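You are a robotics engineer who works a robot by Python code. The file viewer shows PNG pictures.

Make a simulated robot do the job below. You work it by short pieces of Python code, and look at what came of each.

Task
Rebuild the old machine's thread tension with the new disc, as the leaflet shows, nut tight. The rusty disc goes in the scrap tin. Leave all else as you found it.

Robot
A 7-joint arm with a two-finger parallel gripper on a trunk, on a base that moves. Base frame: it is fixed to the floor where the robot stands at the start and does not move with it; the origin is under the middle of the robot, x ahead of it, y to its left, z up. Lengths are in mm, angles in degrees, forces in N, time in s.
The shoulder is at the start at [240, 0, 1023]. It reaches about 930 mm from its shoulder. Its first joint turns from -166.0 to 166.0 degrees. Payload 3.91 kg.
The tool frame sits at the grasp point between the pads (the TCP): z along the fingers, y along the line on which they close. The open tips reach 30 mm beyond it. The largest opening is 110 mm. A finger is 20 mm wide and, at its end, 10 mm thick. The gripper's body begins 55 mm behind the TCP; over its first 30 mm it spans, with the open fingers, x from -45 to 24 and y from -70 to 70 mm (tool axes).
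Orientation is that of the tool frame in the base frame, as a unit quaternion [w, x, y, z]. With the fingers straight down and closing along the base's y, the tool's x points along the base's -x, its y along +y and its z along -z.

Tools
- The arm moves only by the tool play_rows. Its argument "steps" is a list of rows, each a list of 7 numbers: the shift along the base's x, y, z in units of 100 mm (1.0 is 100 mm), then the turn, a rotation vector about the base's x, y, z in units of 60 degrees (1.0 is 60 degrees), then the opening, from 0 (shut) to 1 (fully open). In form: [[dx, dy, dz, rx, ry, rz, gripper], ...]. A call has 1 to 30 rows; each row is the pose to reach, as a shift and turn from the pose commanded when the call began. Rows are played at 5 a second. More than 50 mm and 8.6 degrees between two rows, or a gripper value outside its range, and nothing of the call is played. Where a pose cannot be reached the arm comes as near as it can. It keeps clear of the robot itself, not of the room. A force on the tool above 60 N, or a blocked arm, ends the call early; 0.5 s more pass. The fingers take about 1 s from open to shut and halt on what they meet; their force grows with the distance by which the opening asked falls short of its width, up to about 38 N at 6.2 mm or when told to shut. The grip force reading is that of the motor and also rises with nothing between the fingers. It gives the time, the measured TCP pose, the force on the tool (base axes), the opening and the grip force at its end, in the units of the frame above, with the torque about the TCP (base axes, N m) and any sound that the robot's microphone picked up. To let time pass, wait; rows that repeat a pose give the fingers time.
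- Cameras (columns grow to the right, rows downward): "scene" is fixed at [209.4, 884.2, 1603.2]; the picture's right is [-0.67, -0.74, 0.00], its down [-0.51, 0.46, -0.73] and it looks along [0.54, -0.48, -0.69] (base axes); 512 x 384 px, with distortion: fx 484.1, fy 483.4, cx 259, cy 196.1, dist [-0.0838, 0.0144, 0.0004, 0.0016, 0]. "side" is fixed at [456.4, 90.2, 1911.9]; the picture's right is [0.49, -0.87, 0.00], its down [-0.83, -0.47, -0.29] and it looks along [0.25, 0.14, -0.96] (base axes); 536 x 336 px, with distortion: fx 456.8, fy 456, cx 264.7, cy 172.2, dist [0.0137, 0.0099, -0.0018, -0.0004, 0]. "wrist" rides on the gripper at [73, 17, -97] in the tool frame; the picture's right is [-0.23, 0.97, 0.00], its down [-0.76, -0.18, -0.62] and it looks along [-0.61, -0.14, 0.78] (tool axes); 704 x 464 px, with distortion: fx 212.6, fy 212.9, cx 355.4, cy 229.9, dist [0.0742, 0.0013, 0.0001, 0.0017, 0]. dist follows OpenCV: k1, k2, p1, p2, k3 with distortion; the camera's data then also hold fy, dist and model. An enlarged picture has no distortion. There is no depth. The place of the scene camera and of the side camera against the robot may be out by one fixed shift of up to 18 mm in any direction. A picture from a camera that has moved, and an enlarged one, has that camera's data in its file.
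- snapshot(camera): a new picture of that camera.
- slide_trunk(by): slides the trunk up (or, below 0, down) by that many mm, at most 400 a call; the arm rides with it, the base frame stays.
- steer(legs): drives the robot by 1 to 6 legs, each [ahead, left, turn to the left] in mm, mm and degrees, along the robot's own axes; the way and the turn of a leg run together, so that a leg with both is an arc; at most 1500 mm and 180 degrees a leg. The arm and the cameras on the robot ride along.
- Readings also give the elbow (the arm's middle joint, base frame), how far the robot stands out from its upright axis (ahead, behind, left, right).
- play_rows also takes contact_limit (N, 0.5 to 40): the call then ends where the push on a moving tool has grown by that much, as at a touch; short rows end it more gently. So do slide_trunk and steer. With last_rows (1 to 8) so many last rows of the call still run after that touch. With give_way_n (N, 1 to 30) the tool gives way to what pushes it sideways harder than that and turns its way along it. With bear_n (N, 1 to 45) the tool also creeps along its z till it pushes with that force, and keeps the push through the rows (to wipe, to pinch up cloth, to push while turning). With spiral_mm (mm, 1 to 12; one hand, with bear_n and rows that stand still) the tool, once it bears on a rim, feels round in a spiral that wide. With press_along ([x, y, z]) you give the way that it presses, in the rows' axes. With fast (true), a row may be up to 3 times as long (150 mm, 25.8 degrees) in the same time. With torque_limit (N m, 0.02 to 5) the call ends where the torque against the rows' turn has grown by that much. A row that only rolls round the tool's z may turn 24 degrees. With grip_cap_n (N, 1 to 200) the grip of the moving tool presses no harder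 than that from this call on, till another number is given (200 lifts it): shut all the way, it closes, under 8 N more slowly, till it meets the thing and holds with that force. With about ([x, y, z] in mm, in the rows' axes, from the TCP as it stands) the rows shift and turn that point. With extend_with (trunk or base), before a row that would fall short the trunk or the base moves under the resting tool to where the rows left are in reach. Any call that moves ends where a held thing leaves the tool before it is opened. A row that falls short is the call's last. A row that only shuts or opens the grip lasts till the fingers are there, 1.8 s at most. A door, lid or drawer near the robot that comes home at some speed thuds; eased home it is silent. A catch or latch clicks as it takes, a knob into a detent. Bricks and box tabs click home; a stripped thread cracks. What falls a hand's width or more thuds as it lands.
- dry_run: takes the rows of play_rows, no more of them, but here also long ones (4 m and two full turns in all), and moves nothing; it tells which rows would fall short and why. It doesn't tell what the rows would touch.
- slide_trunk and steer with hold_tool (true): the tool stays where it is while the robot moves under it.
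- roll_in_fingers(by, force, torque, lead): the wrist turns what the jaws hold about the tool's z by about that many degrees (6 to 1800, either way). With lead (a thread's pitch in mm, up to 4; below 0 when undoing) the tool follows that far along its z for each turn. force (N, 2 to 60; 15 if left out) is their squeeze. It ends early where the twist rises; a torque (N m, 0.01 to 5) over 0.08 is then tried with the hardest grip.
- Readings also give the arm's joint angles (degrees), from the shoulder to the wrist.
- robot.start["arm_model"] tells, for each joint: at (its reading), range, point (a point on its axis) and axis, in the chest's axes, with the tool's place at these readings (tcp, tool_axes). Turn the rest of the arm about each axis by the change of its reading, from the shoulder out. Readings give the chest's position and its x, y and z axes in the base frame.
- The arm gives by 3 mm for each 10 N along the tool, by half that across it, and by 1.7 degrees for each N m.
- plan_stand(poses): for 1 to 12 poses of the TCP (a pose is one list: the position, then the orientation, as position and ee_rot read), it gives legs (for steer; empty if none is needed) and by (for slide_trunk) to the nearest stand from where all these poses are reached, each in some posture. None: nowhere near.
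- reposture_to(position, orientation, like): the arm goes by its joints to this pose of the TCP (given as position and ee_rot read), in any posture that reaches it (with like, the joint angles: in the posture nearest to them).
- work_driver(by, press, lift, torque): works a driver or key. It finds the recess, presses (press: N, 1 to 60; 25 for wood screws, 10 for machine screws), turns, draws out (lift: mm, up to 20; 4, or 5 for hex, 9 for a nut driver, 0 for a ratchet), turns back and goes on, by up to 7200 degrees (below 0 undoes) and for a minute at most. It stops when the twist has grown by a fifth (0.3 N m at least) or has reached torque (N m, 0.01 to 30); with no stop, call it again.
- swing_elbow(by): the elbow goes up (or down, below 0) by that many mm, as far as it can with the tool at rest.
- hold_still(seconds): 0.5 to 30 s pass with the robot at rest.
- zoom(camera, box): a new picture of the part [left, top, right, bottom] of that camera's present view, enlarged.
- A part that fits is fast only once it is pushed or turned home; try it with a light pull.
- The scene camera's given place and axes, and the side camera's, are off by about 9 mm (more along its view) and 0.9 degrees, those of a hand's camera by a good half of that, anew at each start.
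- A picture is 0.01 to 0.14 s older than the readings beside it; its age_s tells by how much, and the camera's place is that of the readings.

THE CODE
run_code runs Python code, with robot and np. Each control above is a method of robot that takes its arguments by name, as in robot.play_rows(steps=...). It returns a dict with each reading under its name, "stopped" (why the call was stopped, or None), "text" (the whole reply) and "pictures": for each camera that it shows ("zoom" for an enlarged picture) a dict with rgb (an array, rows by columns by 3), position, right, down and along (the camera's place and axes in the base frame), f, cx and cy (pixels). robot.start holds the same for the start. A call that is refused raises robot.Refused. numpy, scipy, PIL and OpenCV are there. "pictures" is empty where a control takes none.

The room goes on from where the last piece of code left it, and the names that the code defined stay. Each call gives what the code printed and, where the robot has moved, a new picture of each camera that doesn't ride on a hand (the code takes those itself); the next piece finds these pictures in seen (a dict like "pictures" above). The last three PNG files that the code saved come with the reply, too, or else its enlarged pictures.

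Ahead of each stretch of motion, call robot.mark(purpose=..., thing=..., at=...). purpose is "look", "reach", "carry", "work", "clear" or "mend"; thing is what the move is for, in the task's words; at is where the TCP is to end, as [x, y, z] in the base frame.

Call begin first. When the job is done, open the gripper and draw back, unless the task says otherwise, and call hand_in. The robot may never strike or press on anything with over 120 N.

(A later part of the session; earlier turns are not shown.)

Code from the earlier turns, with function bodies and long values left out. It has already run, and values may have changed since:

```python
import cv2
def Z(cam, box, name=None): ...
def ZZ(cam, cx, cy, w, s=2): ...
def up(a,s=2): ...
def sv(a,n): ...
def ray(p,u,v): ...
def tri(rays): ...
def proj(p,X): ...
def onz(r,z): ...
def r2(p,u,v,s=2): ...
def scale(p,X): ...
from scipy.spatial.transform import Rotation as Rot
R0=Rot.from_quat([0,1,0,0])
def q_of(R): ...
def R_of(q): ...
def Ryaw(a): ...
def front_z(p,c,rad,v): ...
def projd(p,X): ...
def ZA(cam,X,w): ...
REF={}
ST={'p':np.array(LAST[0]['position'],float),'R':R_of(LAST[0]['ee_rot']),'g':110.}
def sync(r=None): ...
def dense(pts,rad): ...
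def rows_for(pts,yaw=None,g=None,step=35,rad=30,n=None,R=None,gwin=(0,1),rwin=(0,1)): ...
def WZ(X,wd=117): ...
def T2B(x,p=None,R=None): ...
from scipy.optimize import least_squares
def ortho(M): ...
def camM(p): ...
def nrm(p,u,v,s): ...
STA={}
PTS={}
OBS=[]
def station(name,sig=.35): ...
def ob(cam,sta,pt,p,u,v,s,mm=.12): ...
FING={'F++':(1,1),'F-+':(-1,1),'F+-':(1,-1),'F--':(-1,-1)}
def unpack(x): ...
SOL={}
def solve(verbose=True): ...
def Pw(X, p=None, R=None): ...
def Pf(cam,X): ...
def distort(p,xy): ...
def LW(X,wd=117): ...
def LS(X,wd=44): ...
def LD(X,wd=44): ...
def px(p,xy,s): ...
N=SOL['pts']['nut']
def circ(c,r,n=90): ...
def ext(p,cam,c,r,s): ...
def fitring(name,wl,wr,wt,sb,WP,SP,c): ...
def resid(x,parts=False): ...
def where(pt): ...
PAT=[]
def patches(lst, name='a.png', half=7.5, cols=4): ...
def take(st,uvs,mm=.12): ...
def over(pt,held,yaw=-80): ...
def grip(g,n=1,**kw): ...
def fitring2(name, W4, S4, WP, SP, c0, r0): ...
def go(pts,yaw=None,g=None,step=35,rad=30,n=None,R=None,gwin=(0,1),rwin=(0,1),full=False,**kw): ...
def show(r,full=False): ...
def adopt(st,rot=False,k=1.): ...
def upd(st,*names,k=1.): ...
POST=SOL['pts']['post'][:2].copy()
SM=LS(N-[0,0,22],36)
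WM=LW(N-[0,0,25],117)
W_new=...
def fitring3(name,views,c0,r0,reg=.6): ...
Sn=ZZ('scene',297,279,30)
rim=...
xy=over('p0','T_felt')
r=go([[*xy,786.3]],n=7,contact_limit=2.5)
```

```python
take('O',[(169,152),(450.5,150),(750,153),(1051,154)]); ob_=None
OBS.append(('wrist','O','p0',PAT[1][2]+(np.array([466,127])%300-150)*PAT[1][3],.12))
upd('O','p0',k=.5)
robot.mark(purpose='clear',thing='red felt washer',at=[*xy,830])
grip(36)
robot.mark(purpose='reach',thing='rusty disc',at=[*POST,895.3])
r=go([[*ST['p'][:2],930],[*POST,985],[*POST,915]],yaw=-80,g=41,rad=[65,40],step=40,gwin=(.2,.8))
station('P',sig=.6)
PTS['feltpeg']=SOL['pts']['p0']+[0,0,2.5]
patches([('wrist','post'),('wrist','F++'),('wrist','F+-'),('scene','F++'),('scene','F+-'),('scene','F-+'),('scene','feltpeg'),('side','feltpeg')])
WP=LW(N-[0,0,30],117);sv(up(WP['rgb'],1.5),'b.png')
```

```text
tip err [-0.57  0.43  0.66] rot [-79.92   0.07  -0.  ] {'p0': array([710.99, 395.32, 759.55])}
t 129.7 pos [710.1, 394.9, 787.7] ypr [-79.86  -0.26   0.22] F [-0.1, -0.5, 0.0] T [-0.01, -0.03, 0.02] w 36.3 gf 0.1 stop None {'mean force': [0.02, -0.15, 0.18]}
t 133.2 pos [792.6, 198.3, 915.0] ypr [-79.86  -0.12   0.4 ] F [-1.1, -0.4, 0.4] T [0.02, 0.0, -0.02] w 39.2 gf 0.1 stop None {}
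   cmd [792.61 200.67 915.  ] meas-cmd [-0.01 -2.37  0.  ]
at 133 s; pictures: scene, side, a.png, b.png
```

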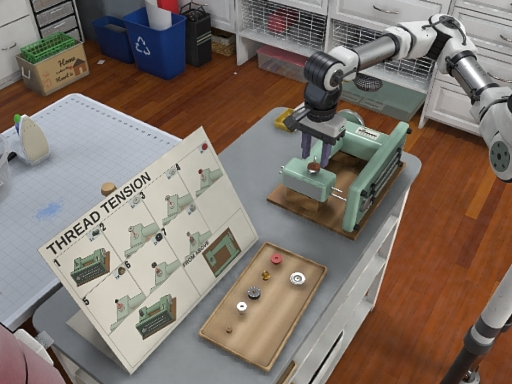

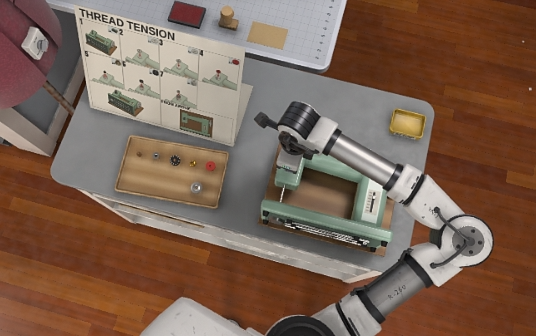

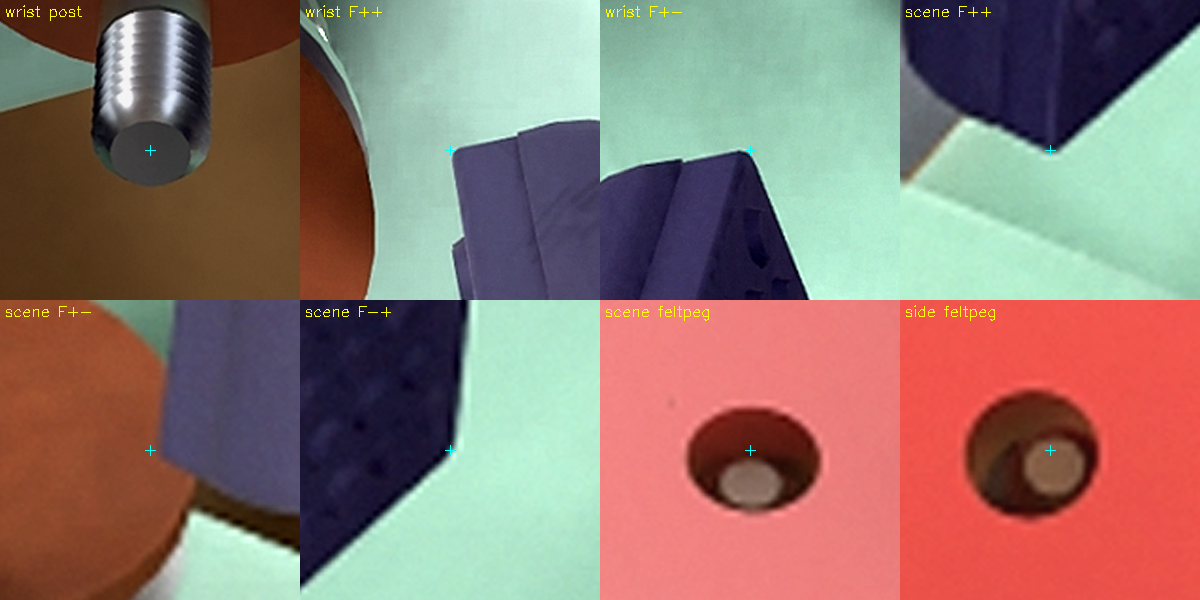

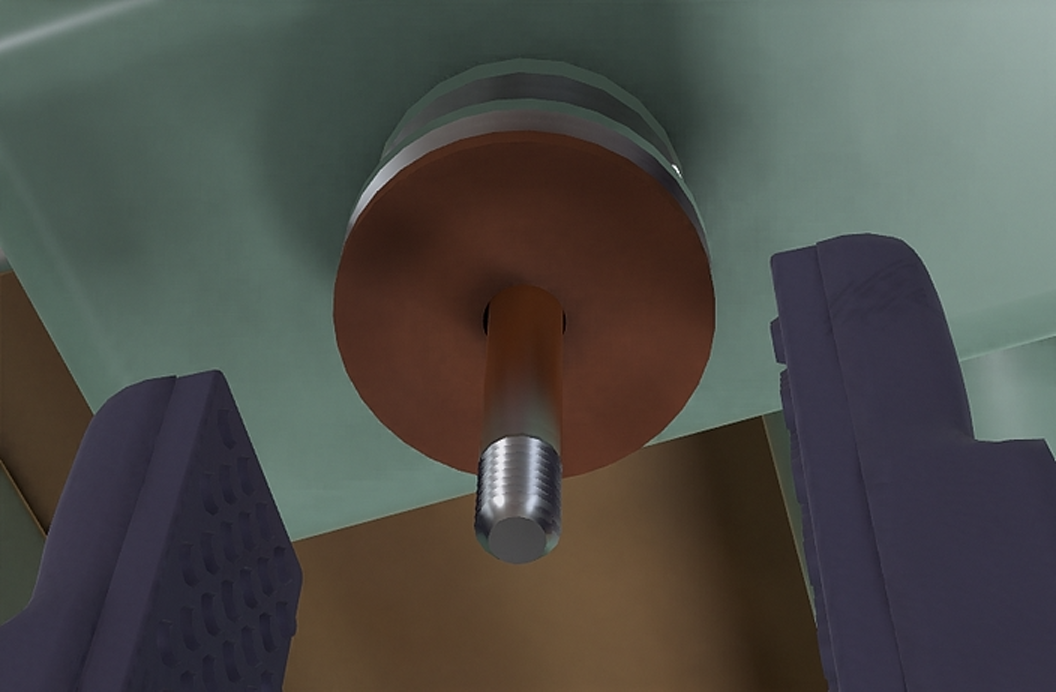

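```python
STA['P']['g']=39.35
take('P',[(150,153),(451,150),(748,151),(1051,155),(159,459),(453,457),(754,459),(1032,455)])
upd('P','post','feltpeg',k=.6)
def rayc(cam,p,u,v,s=1):
    o,M=SOL['cams'][cam]; d=M@np.r_[nrm(p,u,v,s),1]
    if cam=='wrist': Rm=ST['R'].as_matrix(); o=ST['p']+Rm@o; d=Rm@d
    return o,d/np.linalg.norm(d)
TIN=[]
for s,d in [((98,210),(154,421)),((245,85),(423,477)),((424,146),(389,666)),((287,285),(118,602))]:
    X,e=tri([rayc('scene',REF['stin'],*s),rayc('side',REF['dtin'],d[0],d[1]-384)]);TIN.append(X);print(X,e)
TIN=np.array(TIN);print(TIN.mean(0))
o,d=rayc('scene',REF['stin'],280,336); t=np.linalg.norm((TIN[3]-o)[:2])/np.linalg.norm(d[:2]);print('tin foot',o+t*d)
r=go([[*POST,895.0]],step=8)
station('Q',sig=.6)
patches([('wrist','post'),('scene','F++'),('scene','F+-'),('scene','F-+')])
```

```text
tip err [-0.09 -0.26 -0.52] rot [-79.93  -0.02   0.03] {'post': array([792.59, 200.68, 899.82]), 'feltpeg': array([710.21, 395.82, 762.55])}
[1097.64   38.94  765.69] [0.8486295598752319, 0.8486295598748432]
[1120.98  -42.84  763.29] [0.7559454729432039, 0.7559454729435969]
[1058.5   -58.63  764.71] [0.4140071151999861, 0.4140071152002119]
[1036.19   22.43  764.51] [0.4529656268932757, 0.45296562689277675]
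[1078.33  -10.02  764.55]
tin foot [1036.72   22.94  745.93]
t 134.2 pos [794.2, 199.8, 895.1] ypr [-79.86  -0.19   0.31] F [1.2, 0.1, 0.6] T [0.01, 0.01, 0.01] w 39.2 gf 0.1 stop None {}
   cmd [792.61 200.67 895.  ] meas-cmd [ 1.59 -0.87  0.1 ]
at 134 s; pictures: scene, side, a.png
```

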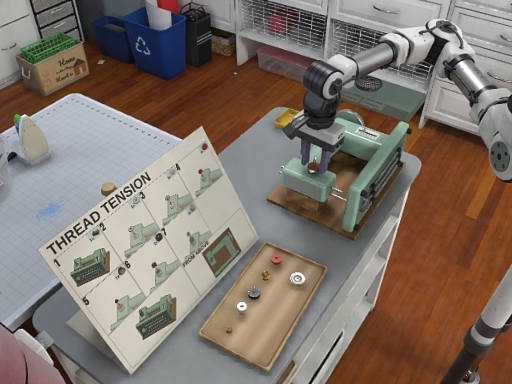

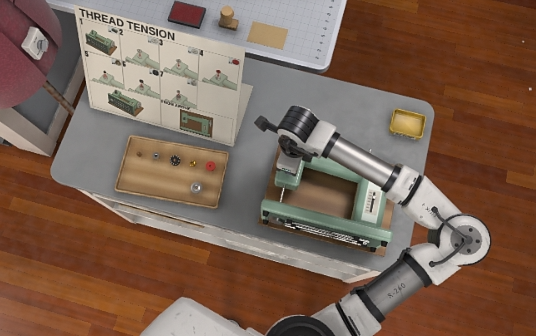

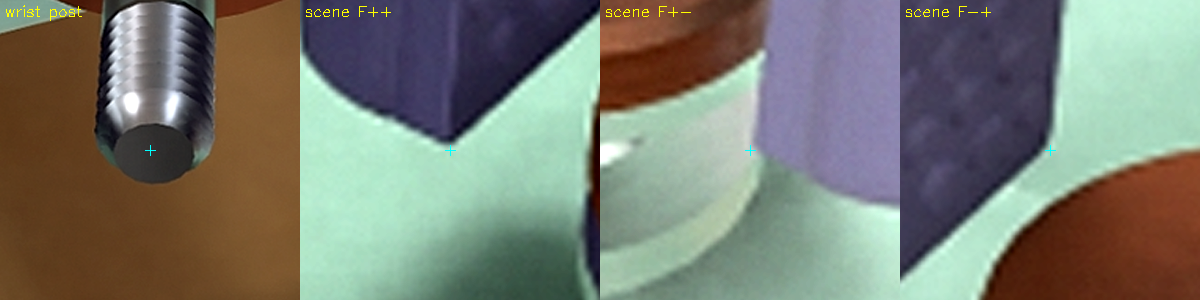

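```python
STA['Q'].update(g=39.35,rsig=.2); take('Q',[(153,153),(449,146),(754,149),(1049,146)])
r=grip(0,grip_cap_n=12)
tin=TIN.mean(0)
robot.mark(purpose='carry',thing='rusty disc',at=[tin[0]-3,tin[1],778])
r=go([ST['p']+[0,0,48]],step=10)
sv(up(LS(N-[0,0,12],48)['rgb']),'c.png');sv(up(LW(N-[0,0,15],117)['rgb'],1.5),'b.png')
for yw in (-80,-165,15):
    print(yw,robot.dry_run(steps=[list((np.array(p)-ST['p'])/100)+[0,0,(yw+80)/60*k,0] for p,k in [([*POST,980],0),([tin[0]-3,tin[1],930],1),([tin[0]-3,tin[1],776],1)]])['text'])
```

```text
t 135.4 pos [794.1, 200.0, 895.1] ypr [-79.86  -0.19   0.31] F [-0.6, 0.0, 0.2] T [-0.02, -0.01, 0.01] w 30.6 gf 9.5 stop None {'mean force': [-0.07, 0.11, 0.22]}
t 137.3 pos [793.4, 199.2, 942.8] ypr [-79.86  -0.19   0.31] F [0.3, -0.2, -0.6] T [0.02, -0.01, 0.02] w 30.6 gf 9.1 stop None {}
   cmd [792.61 200.67 943.  ] meas-cmd [ 0.79 -1.47 -0.2 ]
-80 every row is in reach
-165 every row is in reach
15 every row is in reach
at 137 s; pictures: scene, side, c.png, b.png
```

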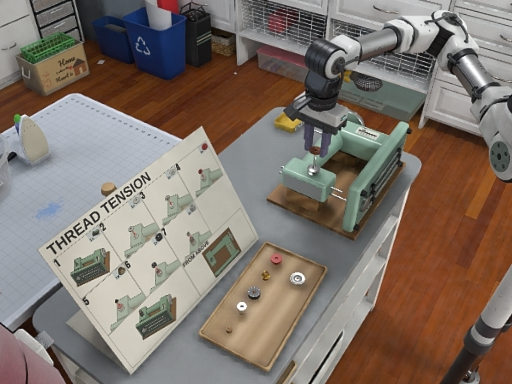

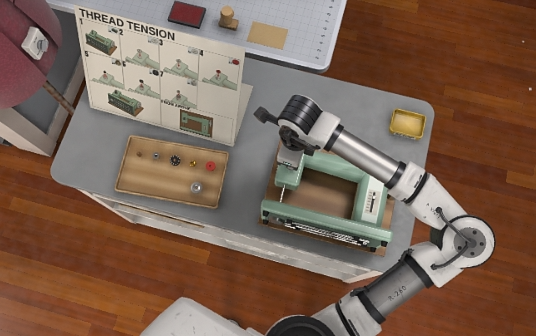

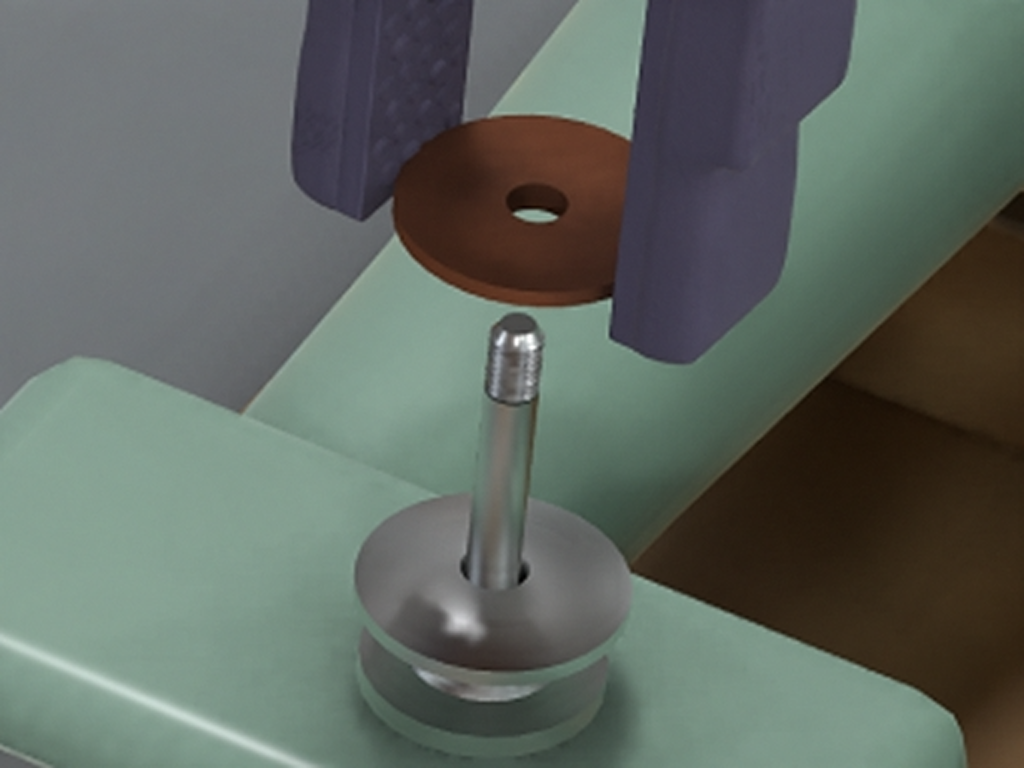

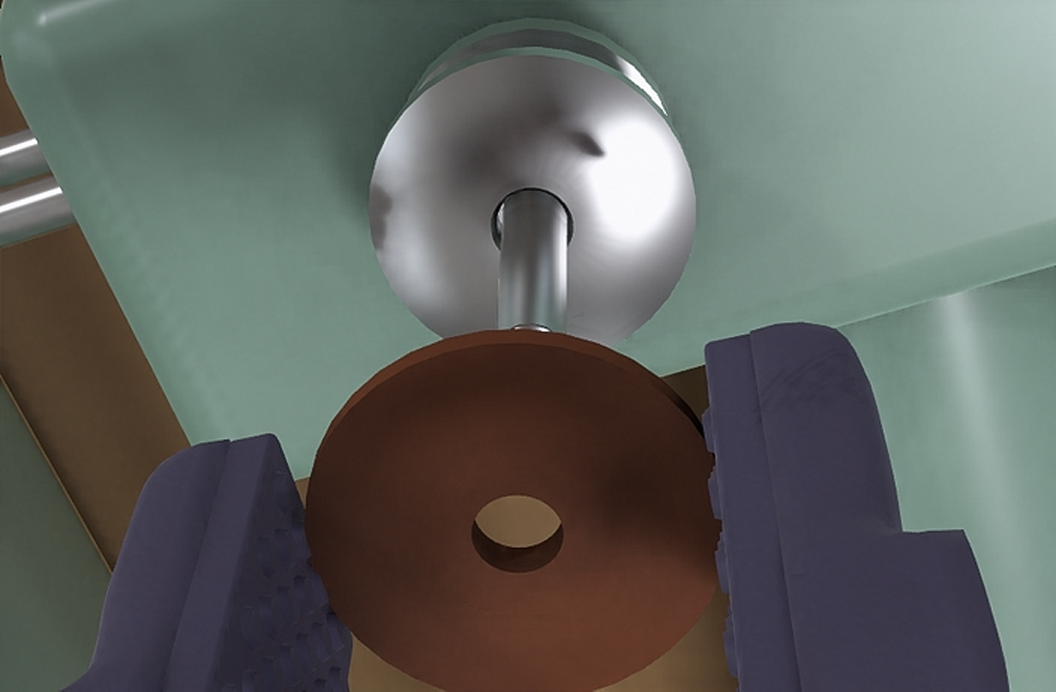

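```python
r=go([[*POST,968],[tin[0]-2,tin[1],950],[tin[0]-2,tin[1],820]],yaw=-165,rad=[24,80],step=38,full=True)
WT=LW(tin,260); im=up(WT['rgb'],1.5).copy()
for X in list(TIN)+[tin]: cv2.drawMarker(im,tuple(int(v) for v in px(WT,Pw(X),1.5)),(0,255,255),0,12,1)
sv(im,'a.png')
ST_=LS(tin+[0,0,10],60); im=up(ST_['rgb']).copy()
for f in FING: cv2.drawMarker(im,tuple(int(v) for v in px(ST_,Pf('scene',where(f)),2)),(0,255,255),0,12,1)
sv(im,'b.png')
```

```text
clock: 141.6
position: [1076.3, -10.6, 820.5]
ee_rot: [0.004, 0.991, 0.133, 0.0]
contact_force: [-0.3, -0.4, -1.1]
wrist_torque: [0.0, 0.03, -0.01]
grip_width: 30.6
grip_force: 8.8
joint angles: [32.3, 94.1, -96.1, 63.5, -84.1, 86.6, 15.6]
elbow: [748.7, -162.7, 1044.0]
joints allow a turn about the tool's z of: [160.0, -180.0]
trunk travel left (down, up): [-538.0, 145.0]
robot x, y, heading: [187.0, -2.7, 0.0]
stands out: [990.0, 340.0, 340.0, 340.0]
chest position: [327.5, 0.9, 1023.2]
chest axes: [[1.0, 0.0, 0.0], [0.0, 1.0, 0.0], [0.0, 0.0, 1.0]]
   cmd [1076.33  -10.02  820.  ] meas-cmd [-0.03 -0.58  0.5 ]
at 142 s; pictures: scene, side, a.png, b.png
```

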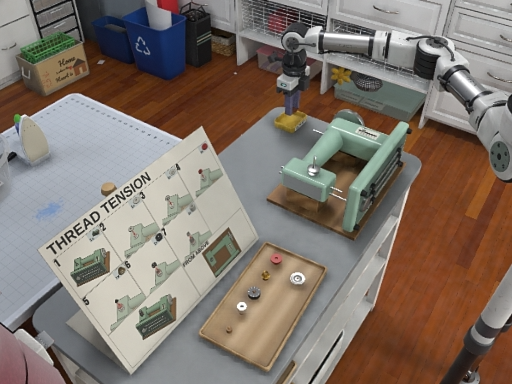

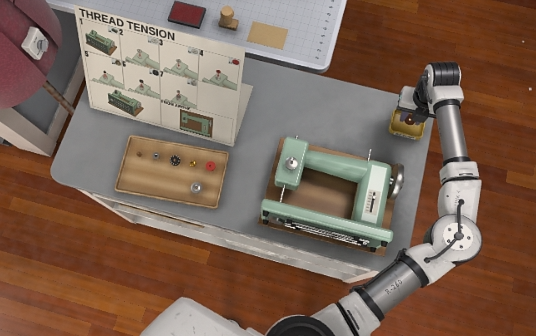

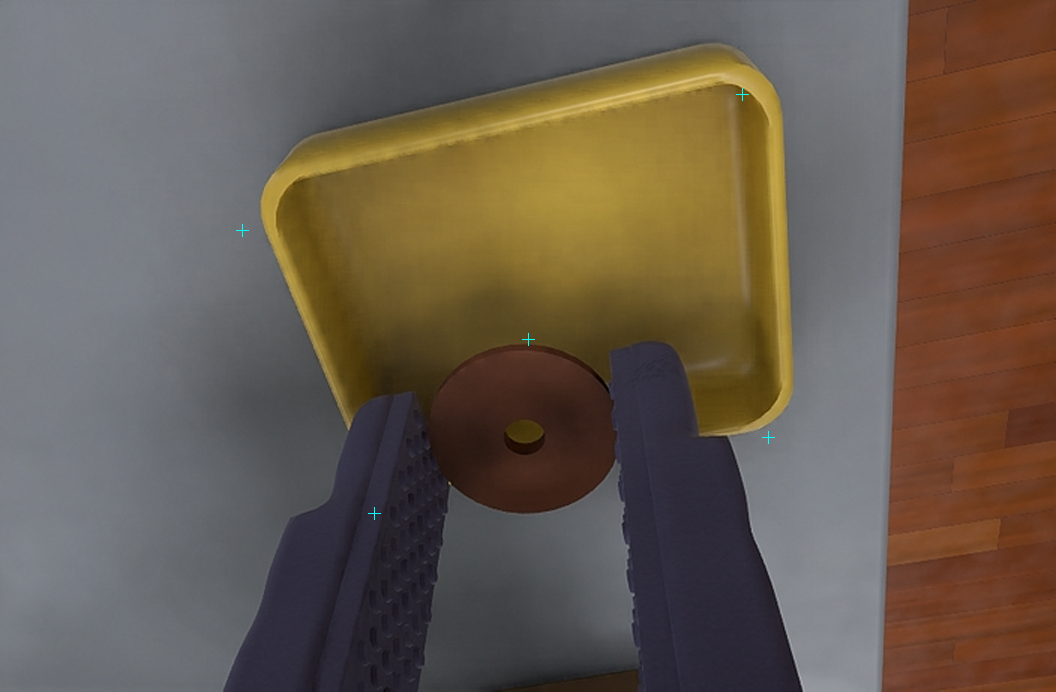

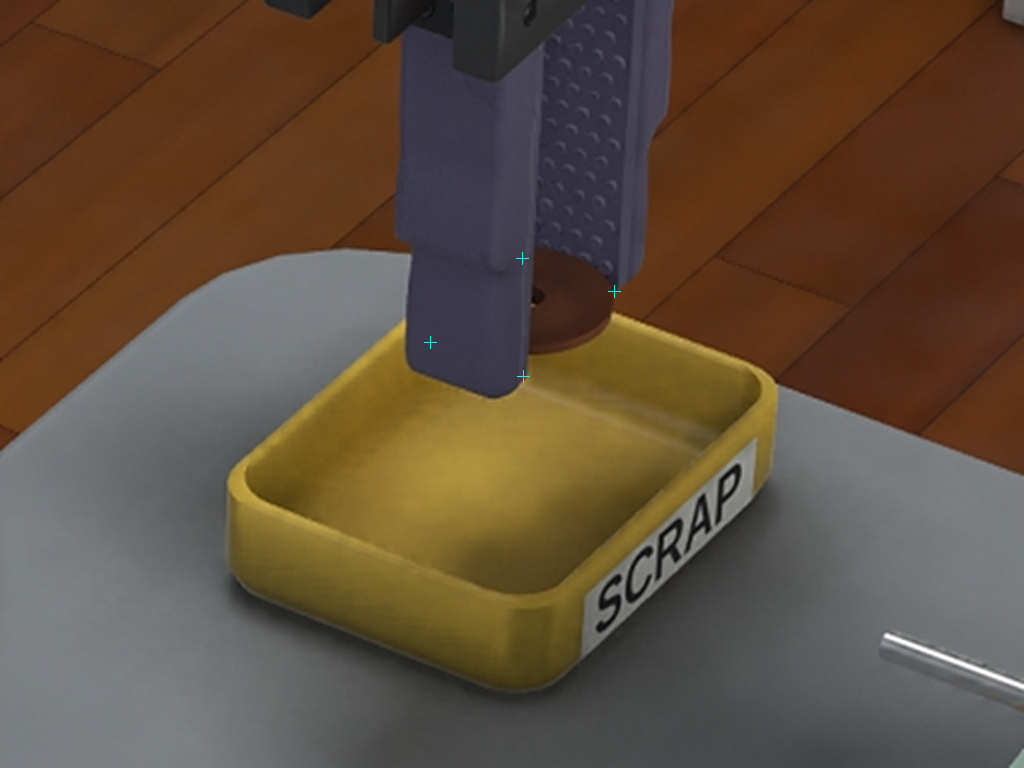

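```python
txy=np.array([tin[0]+2,tin[1]-2.5])
r=go([[*txy,790]],step=14)
r=go([[*txy,775.5]],n=4,contact_limit=3)
robot.mark(purpose='clear',thing='rusty disc',at=[*txy,850])
grip(41)
sv(up(LW(tin,260)['rgb'],1.5),'c.png')
disc=rim[:3].copy()
robot.mark(purpose='reach',thing='new disc',at=[disc[0],disc[1],784])
r=go([[*txy,1000],[793,200,1010],[disc[0],disc[1],950],[disc[0],disc[1],808]],yaw=-80,rad=[90,80,70],step=46,rwin=(.1,.9))
station('R',sig=.7)
PTS['discpeg']=disc.copy()
patches([('wrist','p5'),('wrist','discpeg'),('wrist','F++'),('wrist','F+-'),('scene','F++'),('scene','F+-'),('scene','F-+'),('wrist','feltpeg')])
sv(up(LS(tin,50)['rgb']),'b.png')
```

```text
t 142.7 pos [1080.4, -12.7, 790.1] ypr [-164.71   -0.16    0.33] F [0.4, 0.7, 0.5] T [-0.01, -0.04, -0.01] w 30.6 gf 9.2 stop None {}
   cmd [1080.33  -12.52  790.  ] meas-cmd [ 0.07 -0.18  0.1 ]
t 143.8 pos [1080.5, -14.9, 775.9] ypr [-164.71   -0.17    0.44] F [0.4, -0.6, 0.5] T [-0.02, 0.03, 0.0] w 30.6 gf 9.7 stop None {}
   cmd [1080.33  -12.52  775.5 ] meas-cmd [ 0.17 -2.38  0.4 ]
t 144.4 pos [1080.5, -14.9, 775.9] ypr [-164.71   -0.06    0.45] F [-0.3, 0.4, 0.1] T [-0.06, -0.03, -0.02] w 41.2 gf 0.1 stop None {'mean force': [-0.03, 0.23, -0.04]}
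t 150.8 pos [641.2, 397.7, 808.1] ypr [-80.02   0.13   0.34] F [0.5, 0.5, 0.8] T [-0.03, 0.01, 0.0] w 41.2 gf 0.2 stop None {}
   cmd [641.14 398.02 808.  ] meas-cmd [ 0.06 -0.32  0.1 ]
at 151 s; pictures: scene, side, c.png, a.png, b.png
```

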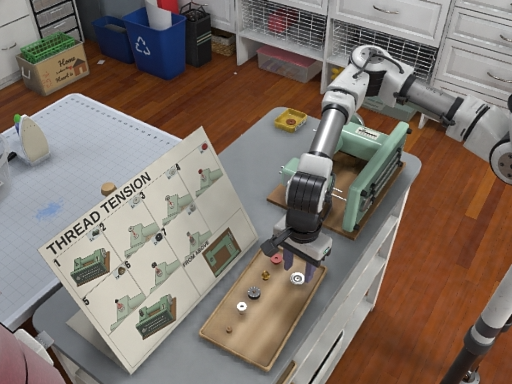

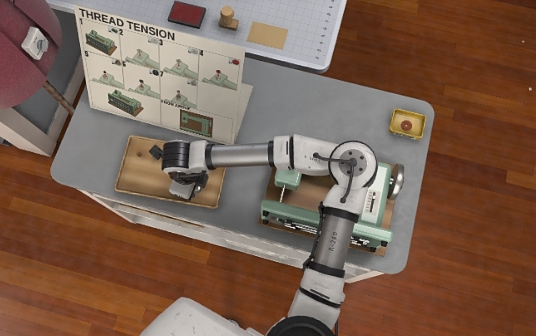

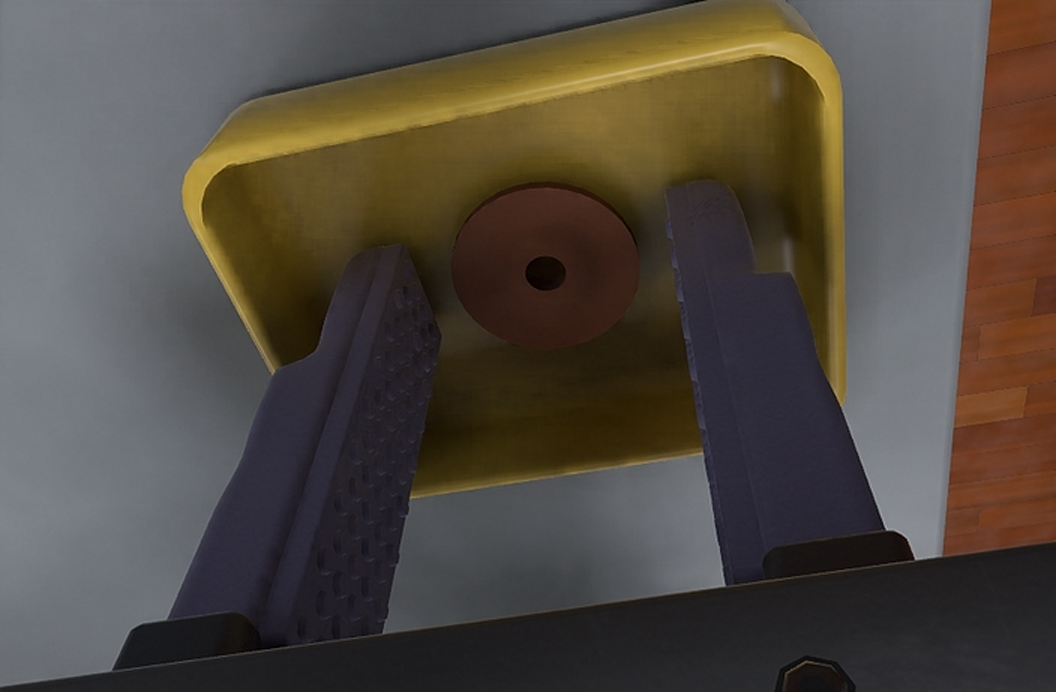

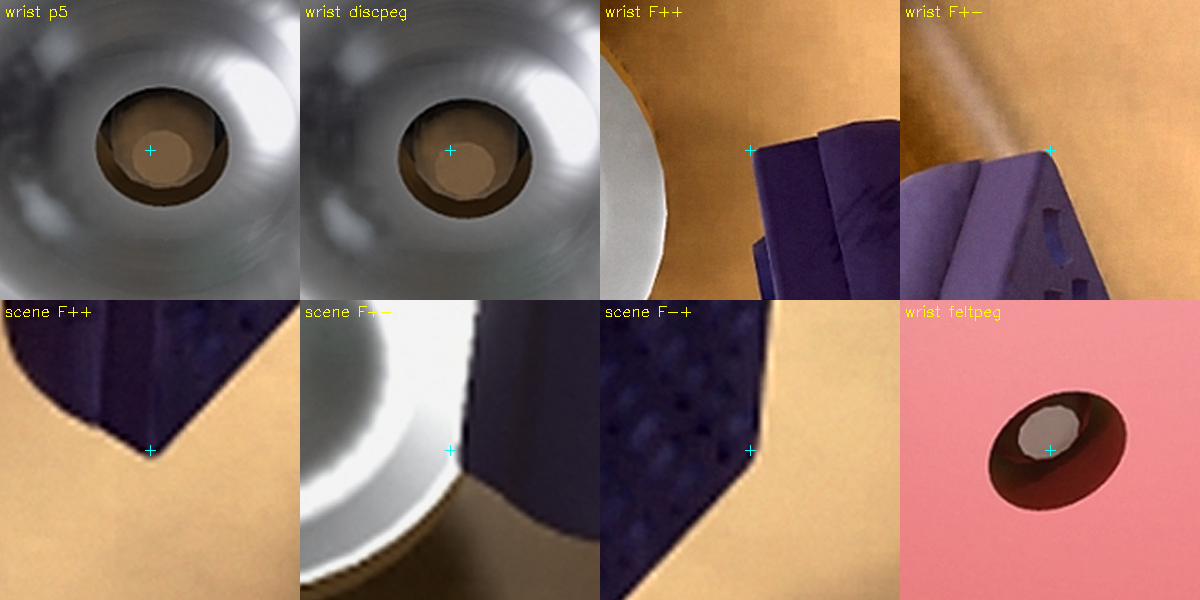

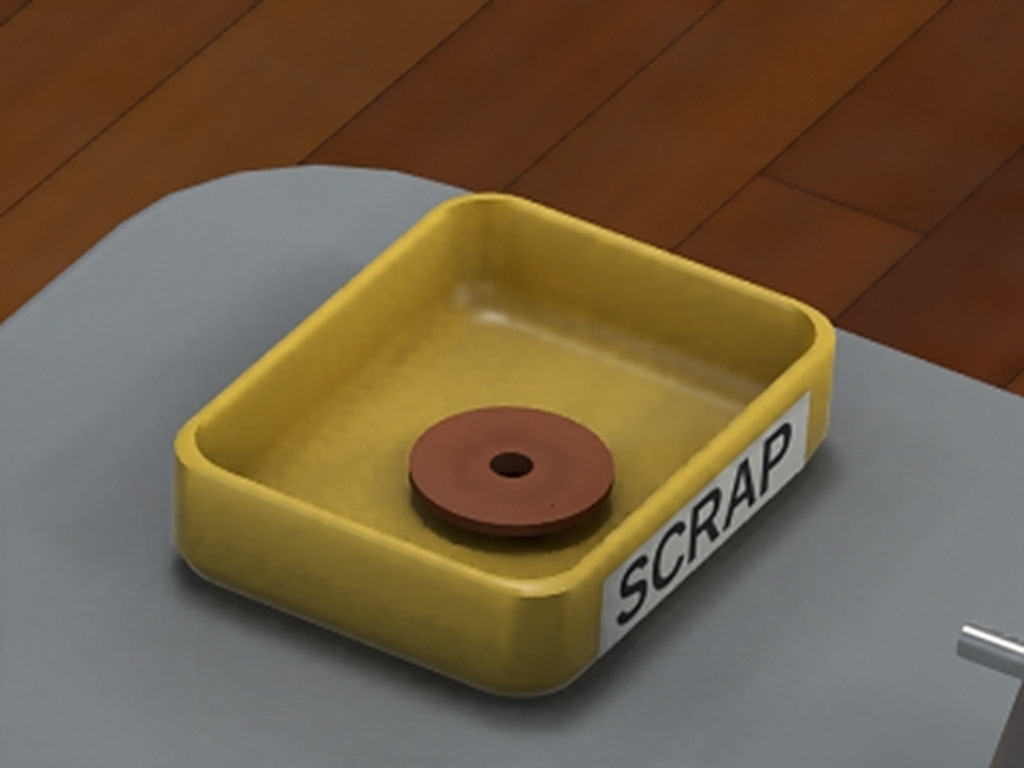

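```python
STA['R']['g']=41.4
take('R',[(162,157),(465,158),(752,149),(1048,150),(151,461),(459,469),(757,459),(1057,451)])
ob('scene',None,'discpeg',Sn,526.5,365,2);ob('wrist','N','discpeg',W_new,522,333,1.5)
upd('R','discpeg','p5',k=.8)
xy=SOL['pts']['discpeg'][:2].copy(); zt=SOL['pts']['discpeg'][2]
r=go([[*xy,zt+25.6]],step=9)
r=grip(0,grip_cap_n=15)
if 29.5<r['grip_width']<31.5:
    robot.mark(purpose='carry',thing='new disc',at=[*POST,895])
    r=go([[*xy,925],[*POST,995],[*POST,958]],rad=[65,30],step=34)
    station('S',sig=.7)
    PTS['T_disc']=np.array([0,0,25.8])
    patches([('wrist','post'),('wrist','T_disc'),('scene','F++'),('scene','F+-'),('scene','T_disc'),('scene','post')])
    WS=LW(T2B([0,0,34]),117);sv(up(WS['rgb'],1.5),'b.png')
    SS=LS(T2B([0,0,40]),40);sv(up(SS['rgb']),'c.png')
```

```text
tip err [-0.61  0.25 -0.08] rot [-80.07  -0.05   0.24] {'discpeg': array([641.32, 397.83, 758.51]), 'p5': array([641.36, 397.85, 759.64])}
t 151.9 pos [642.2, 395.9, 785.7] ypr [-80.1   -0.1    0.24] F [-0.3, -0.3, -0.1] T [0.0, 0.0, 0.0] w 41.2 gf 0.0 stop None {}
   cmd [641.32 397.83 784.11] meas-cmd [ 0.88 -1.93  1.59]
t 153.3 pos [642.1, 396.0, 785.6] ypr [-80.1    0.06   0.25] F [0.3, 0.2, 0.4] T [-0.02, 0.03, -0.04] w 29.8 gf 13.4 stop None {'mean force': [-0.01, -0.09, -0.21]}
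t 157.2 pos [793.7, 199.5, 957.6] ypr [-80.1   -0.1    0.24] F [0.0, 0.4, -0.1] T [0.01, 0.0, -0.04] w 29.8 gf 12.9 stop None {}
   cmd [792.61 200.67 958.  ] meas-cmd [ 1.09 -1.17 -0.4 ]
at 157 s; pictures: scene, side, a.png, b.png, c.png
```

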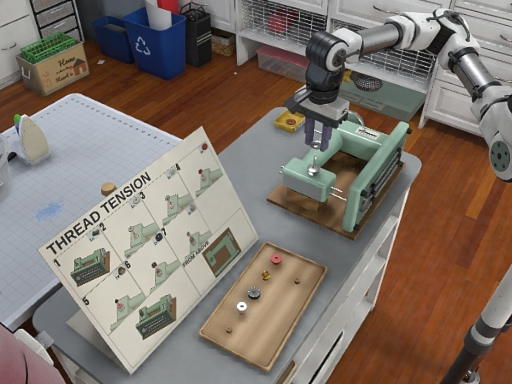

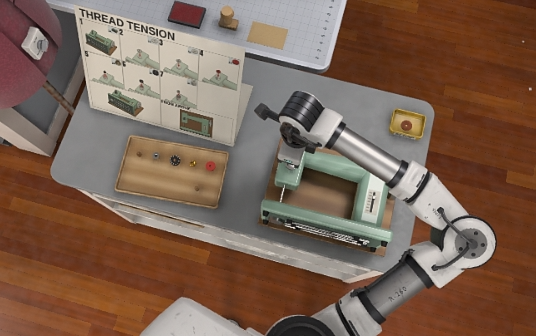

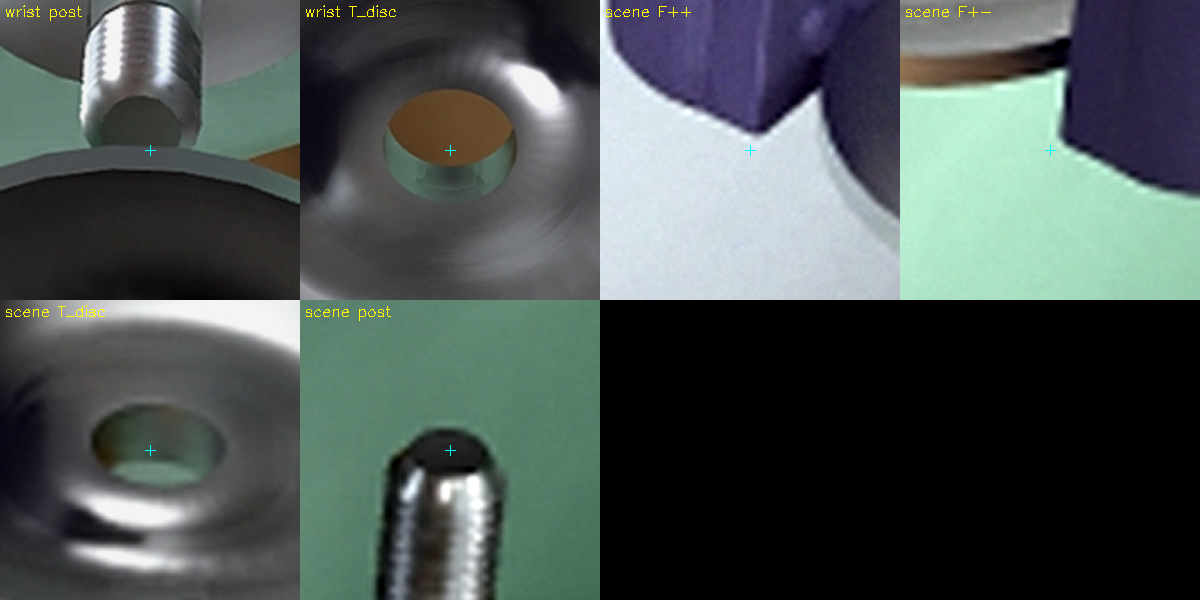

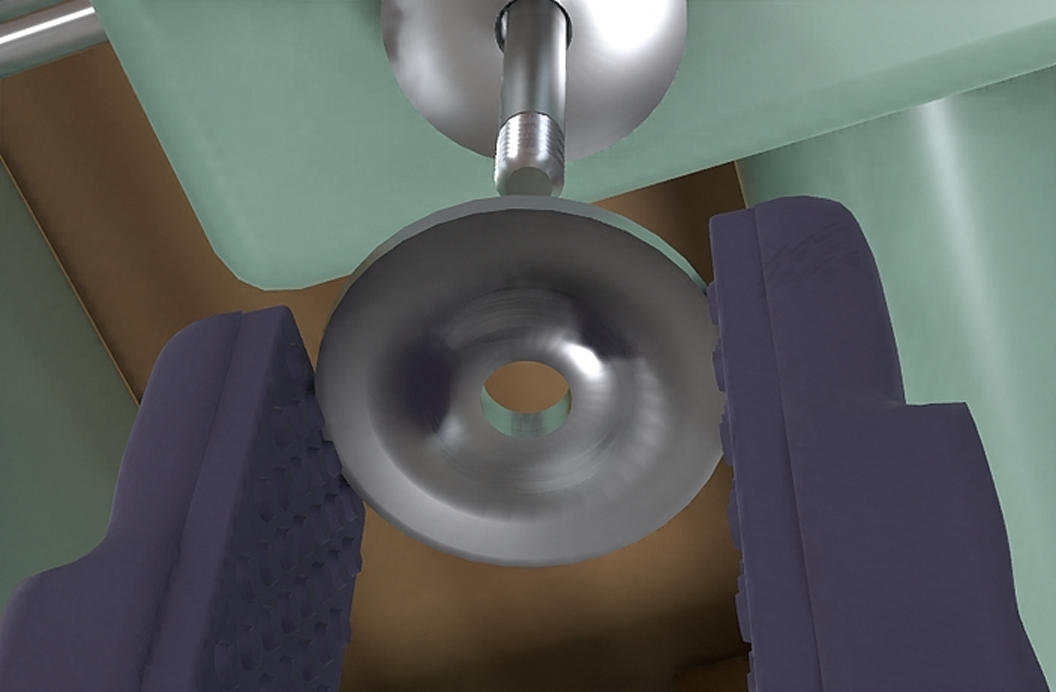

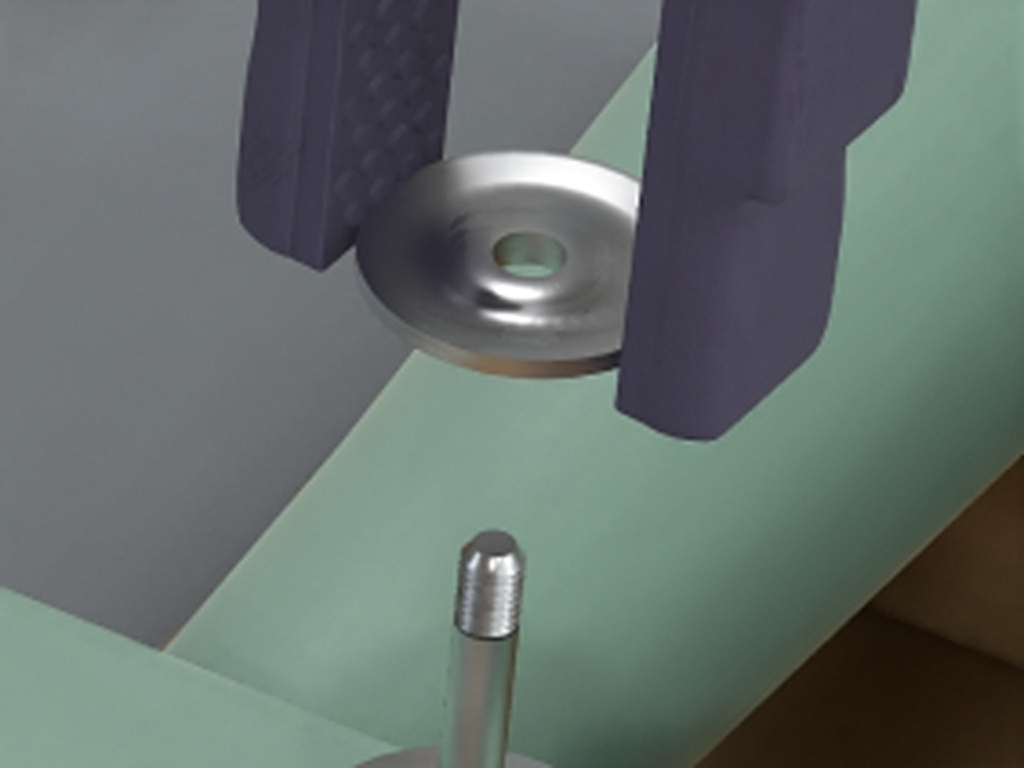

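```python
take('S',[(141,131),(450.5,145),(758,137),(1059,141),(158,444),(450,450)])
upd('S','T_disc','post',k=.7)
xy=over('post','T_disc'); zs=869.2+SOL['pts']['T_disc'][2]
r=go([[*xy,946],[*xy,934]],step=12)
r=go([[*xy,zs-.7]],n=10,contact_limit=4)
station('T',sig=.7)
patches([('wrist','post'),('wrist','T_disc'),('scene','F++'),('scene','F+-')])
sv(up(LW(T2B([0,0,28]),117)['rgb'],1.5),'b.png');sv(up(LS(N-[0,0,28],36)['rgb']),'c.png')
```

```text
tip err [ 0.29 -0.89  0.07] rot [-80.03  -0.09   0.1 ] {'T_disc': array([ 0.04,  0.02, 26.14]), 'post': array([792.59, 200.75, 899.84])}
t 158.3 pos [793.5, 200.3, 935.2] ypr [-80.1    0.06   0.25] F [-1.0, 0.4, -0.7] T [0.0, -0.01, 0.0] w 29.8 gf 13.4 stop None {}
   cmd [792.58 200.71 934.  ] meas-cmd [ 0.92 -0.41  1.2 ]
t 160.6 pos [792.6, 200.0, 895.4] ypr [-80.1    0.06   0.25] F [0.0, 0.2, 1.3] T [-0.01, -0.03, -0.01] w 29.8 gf 13.3 stop None {}
   cmd [792.58 200.71 894.64] meas-cmd [ 0.02 -0.71  0.76]
at 161 s; pictures: scene, side, a.png, b.png, c.png
```

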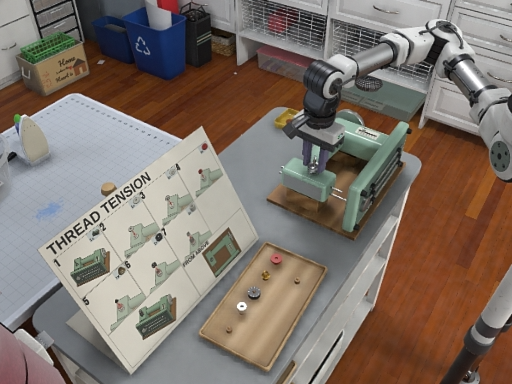

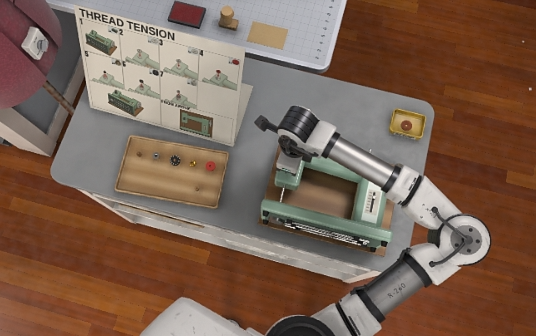

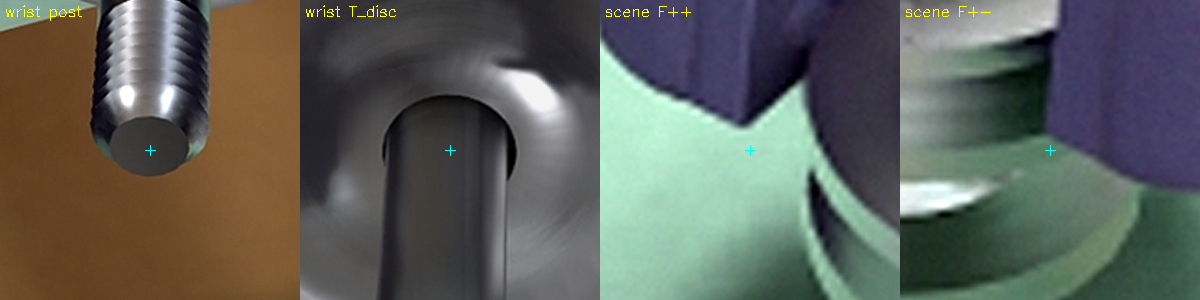

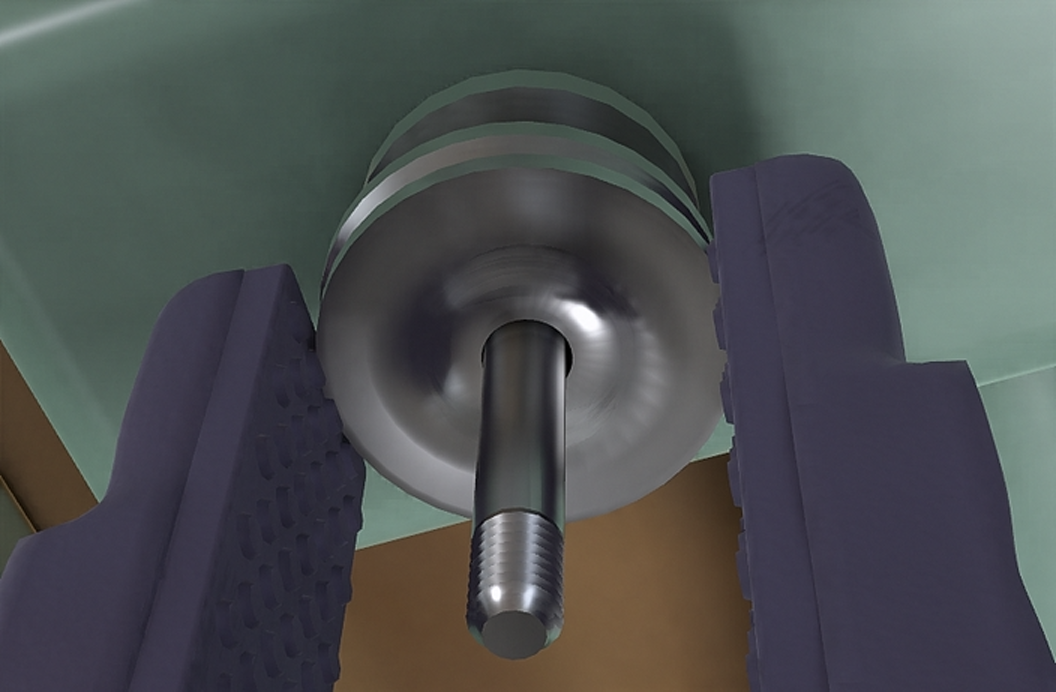

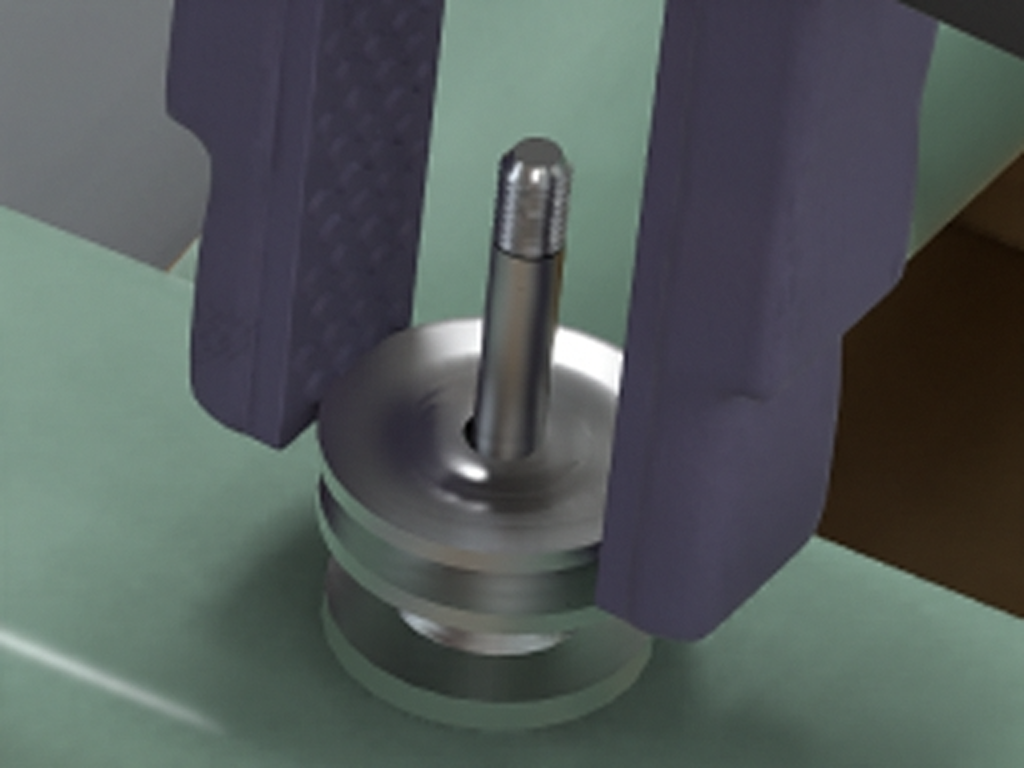

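```python
take('T',[(149,146),None,(743,128),(1045,133)]); STA['T']['rsig']=.2
robot.mark(purpose='clear',thing='new disc',at=[*xy,945])
grip(40)
f=SOL['pts']['feltpeg']
robot.mark(purpose='reach',thing='red felt washer',at=[f[0],f[1],787])
r=go([[*xy,980],[f[0],f[1],930],[f[0],f[1],808]],g=36,rad=[35,65],step=40,gwin=(.3,.8))
station('U',sig=.7)
patches([('wrist','feltpeg'),('wrist','sprpeg'),('wrist','F++'),('wrist','F+-'),('scene','F++'),('scene','F+-'),('scene','F-+'),('wrist','p5')])
sv(up(LS(N-[0,0,28],36)['rgb']),'c.png')
```

```text
t 161.4 pos [792.6, 201.1, 895.2] ypr [-80.02  -0.04   0.48] F [-0.1, -0.5, 0.4] T [0.0, -0.01, 0.04] w 40.0 gf 0.1 stop None {'mean force': [-0.13, -0.15, 1.25]}
t 164.8 pos [711.4, 395.1, 808.0] ypr [-80.18  -0.19   0.31] F [0.5, -1.4, 0.6] T [-0.02, 0.04, -0.01] w 36.5 gf 0.0 stop None {}
   cmd [710.2  395.77 808.  ] meas-cmd [ 1.2  -0.67  0.  ]
at 165 s; pictures: scene, side, a.png, c.png
```

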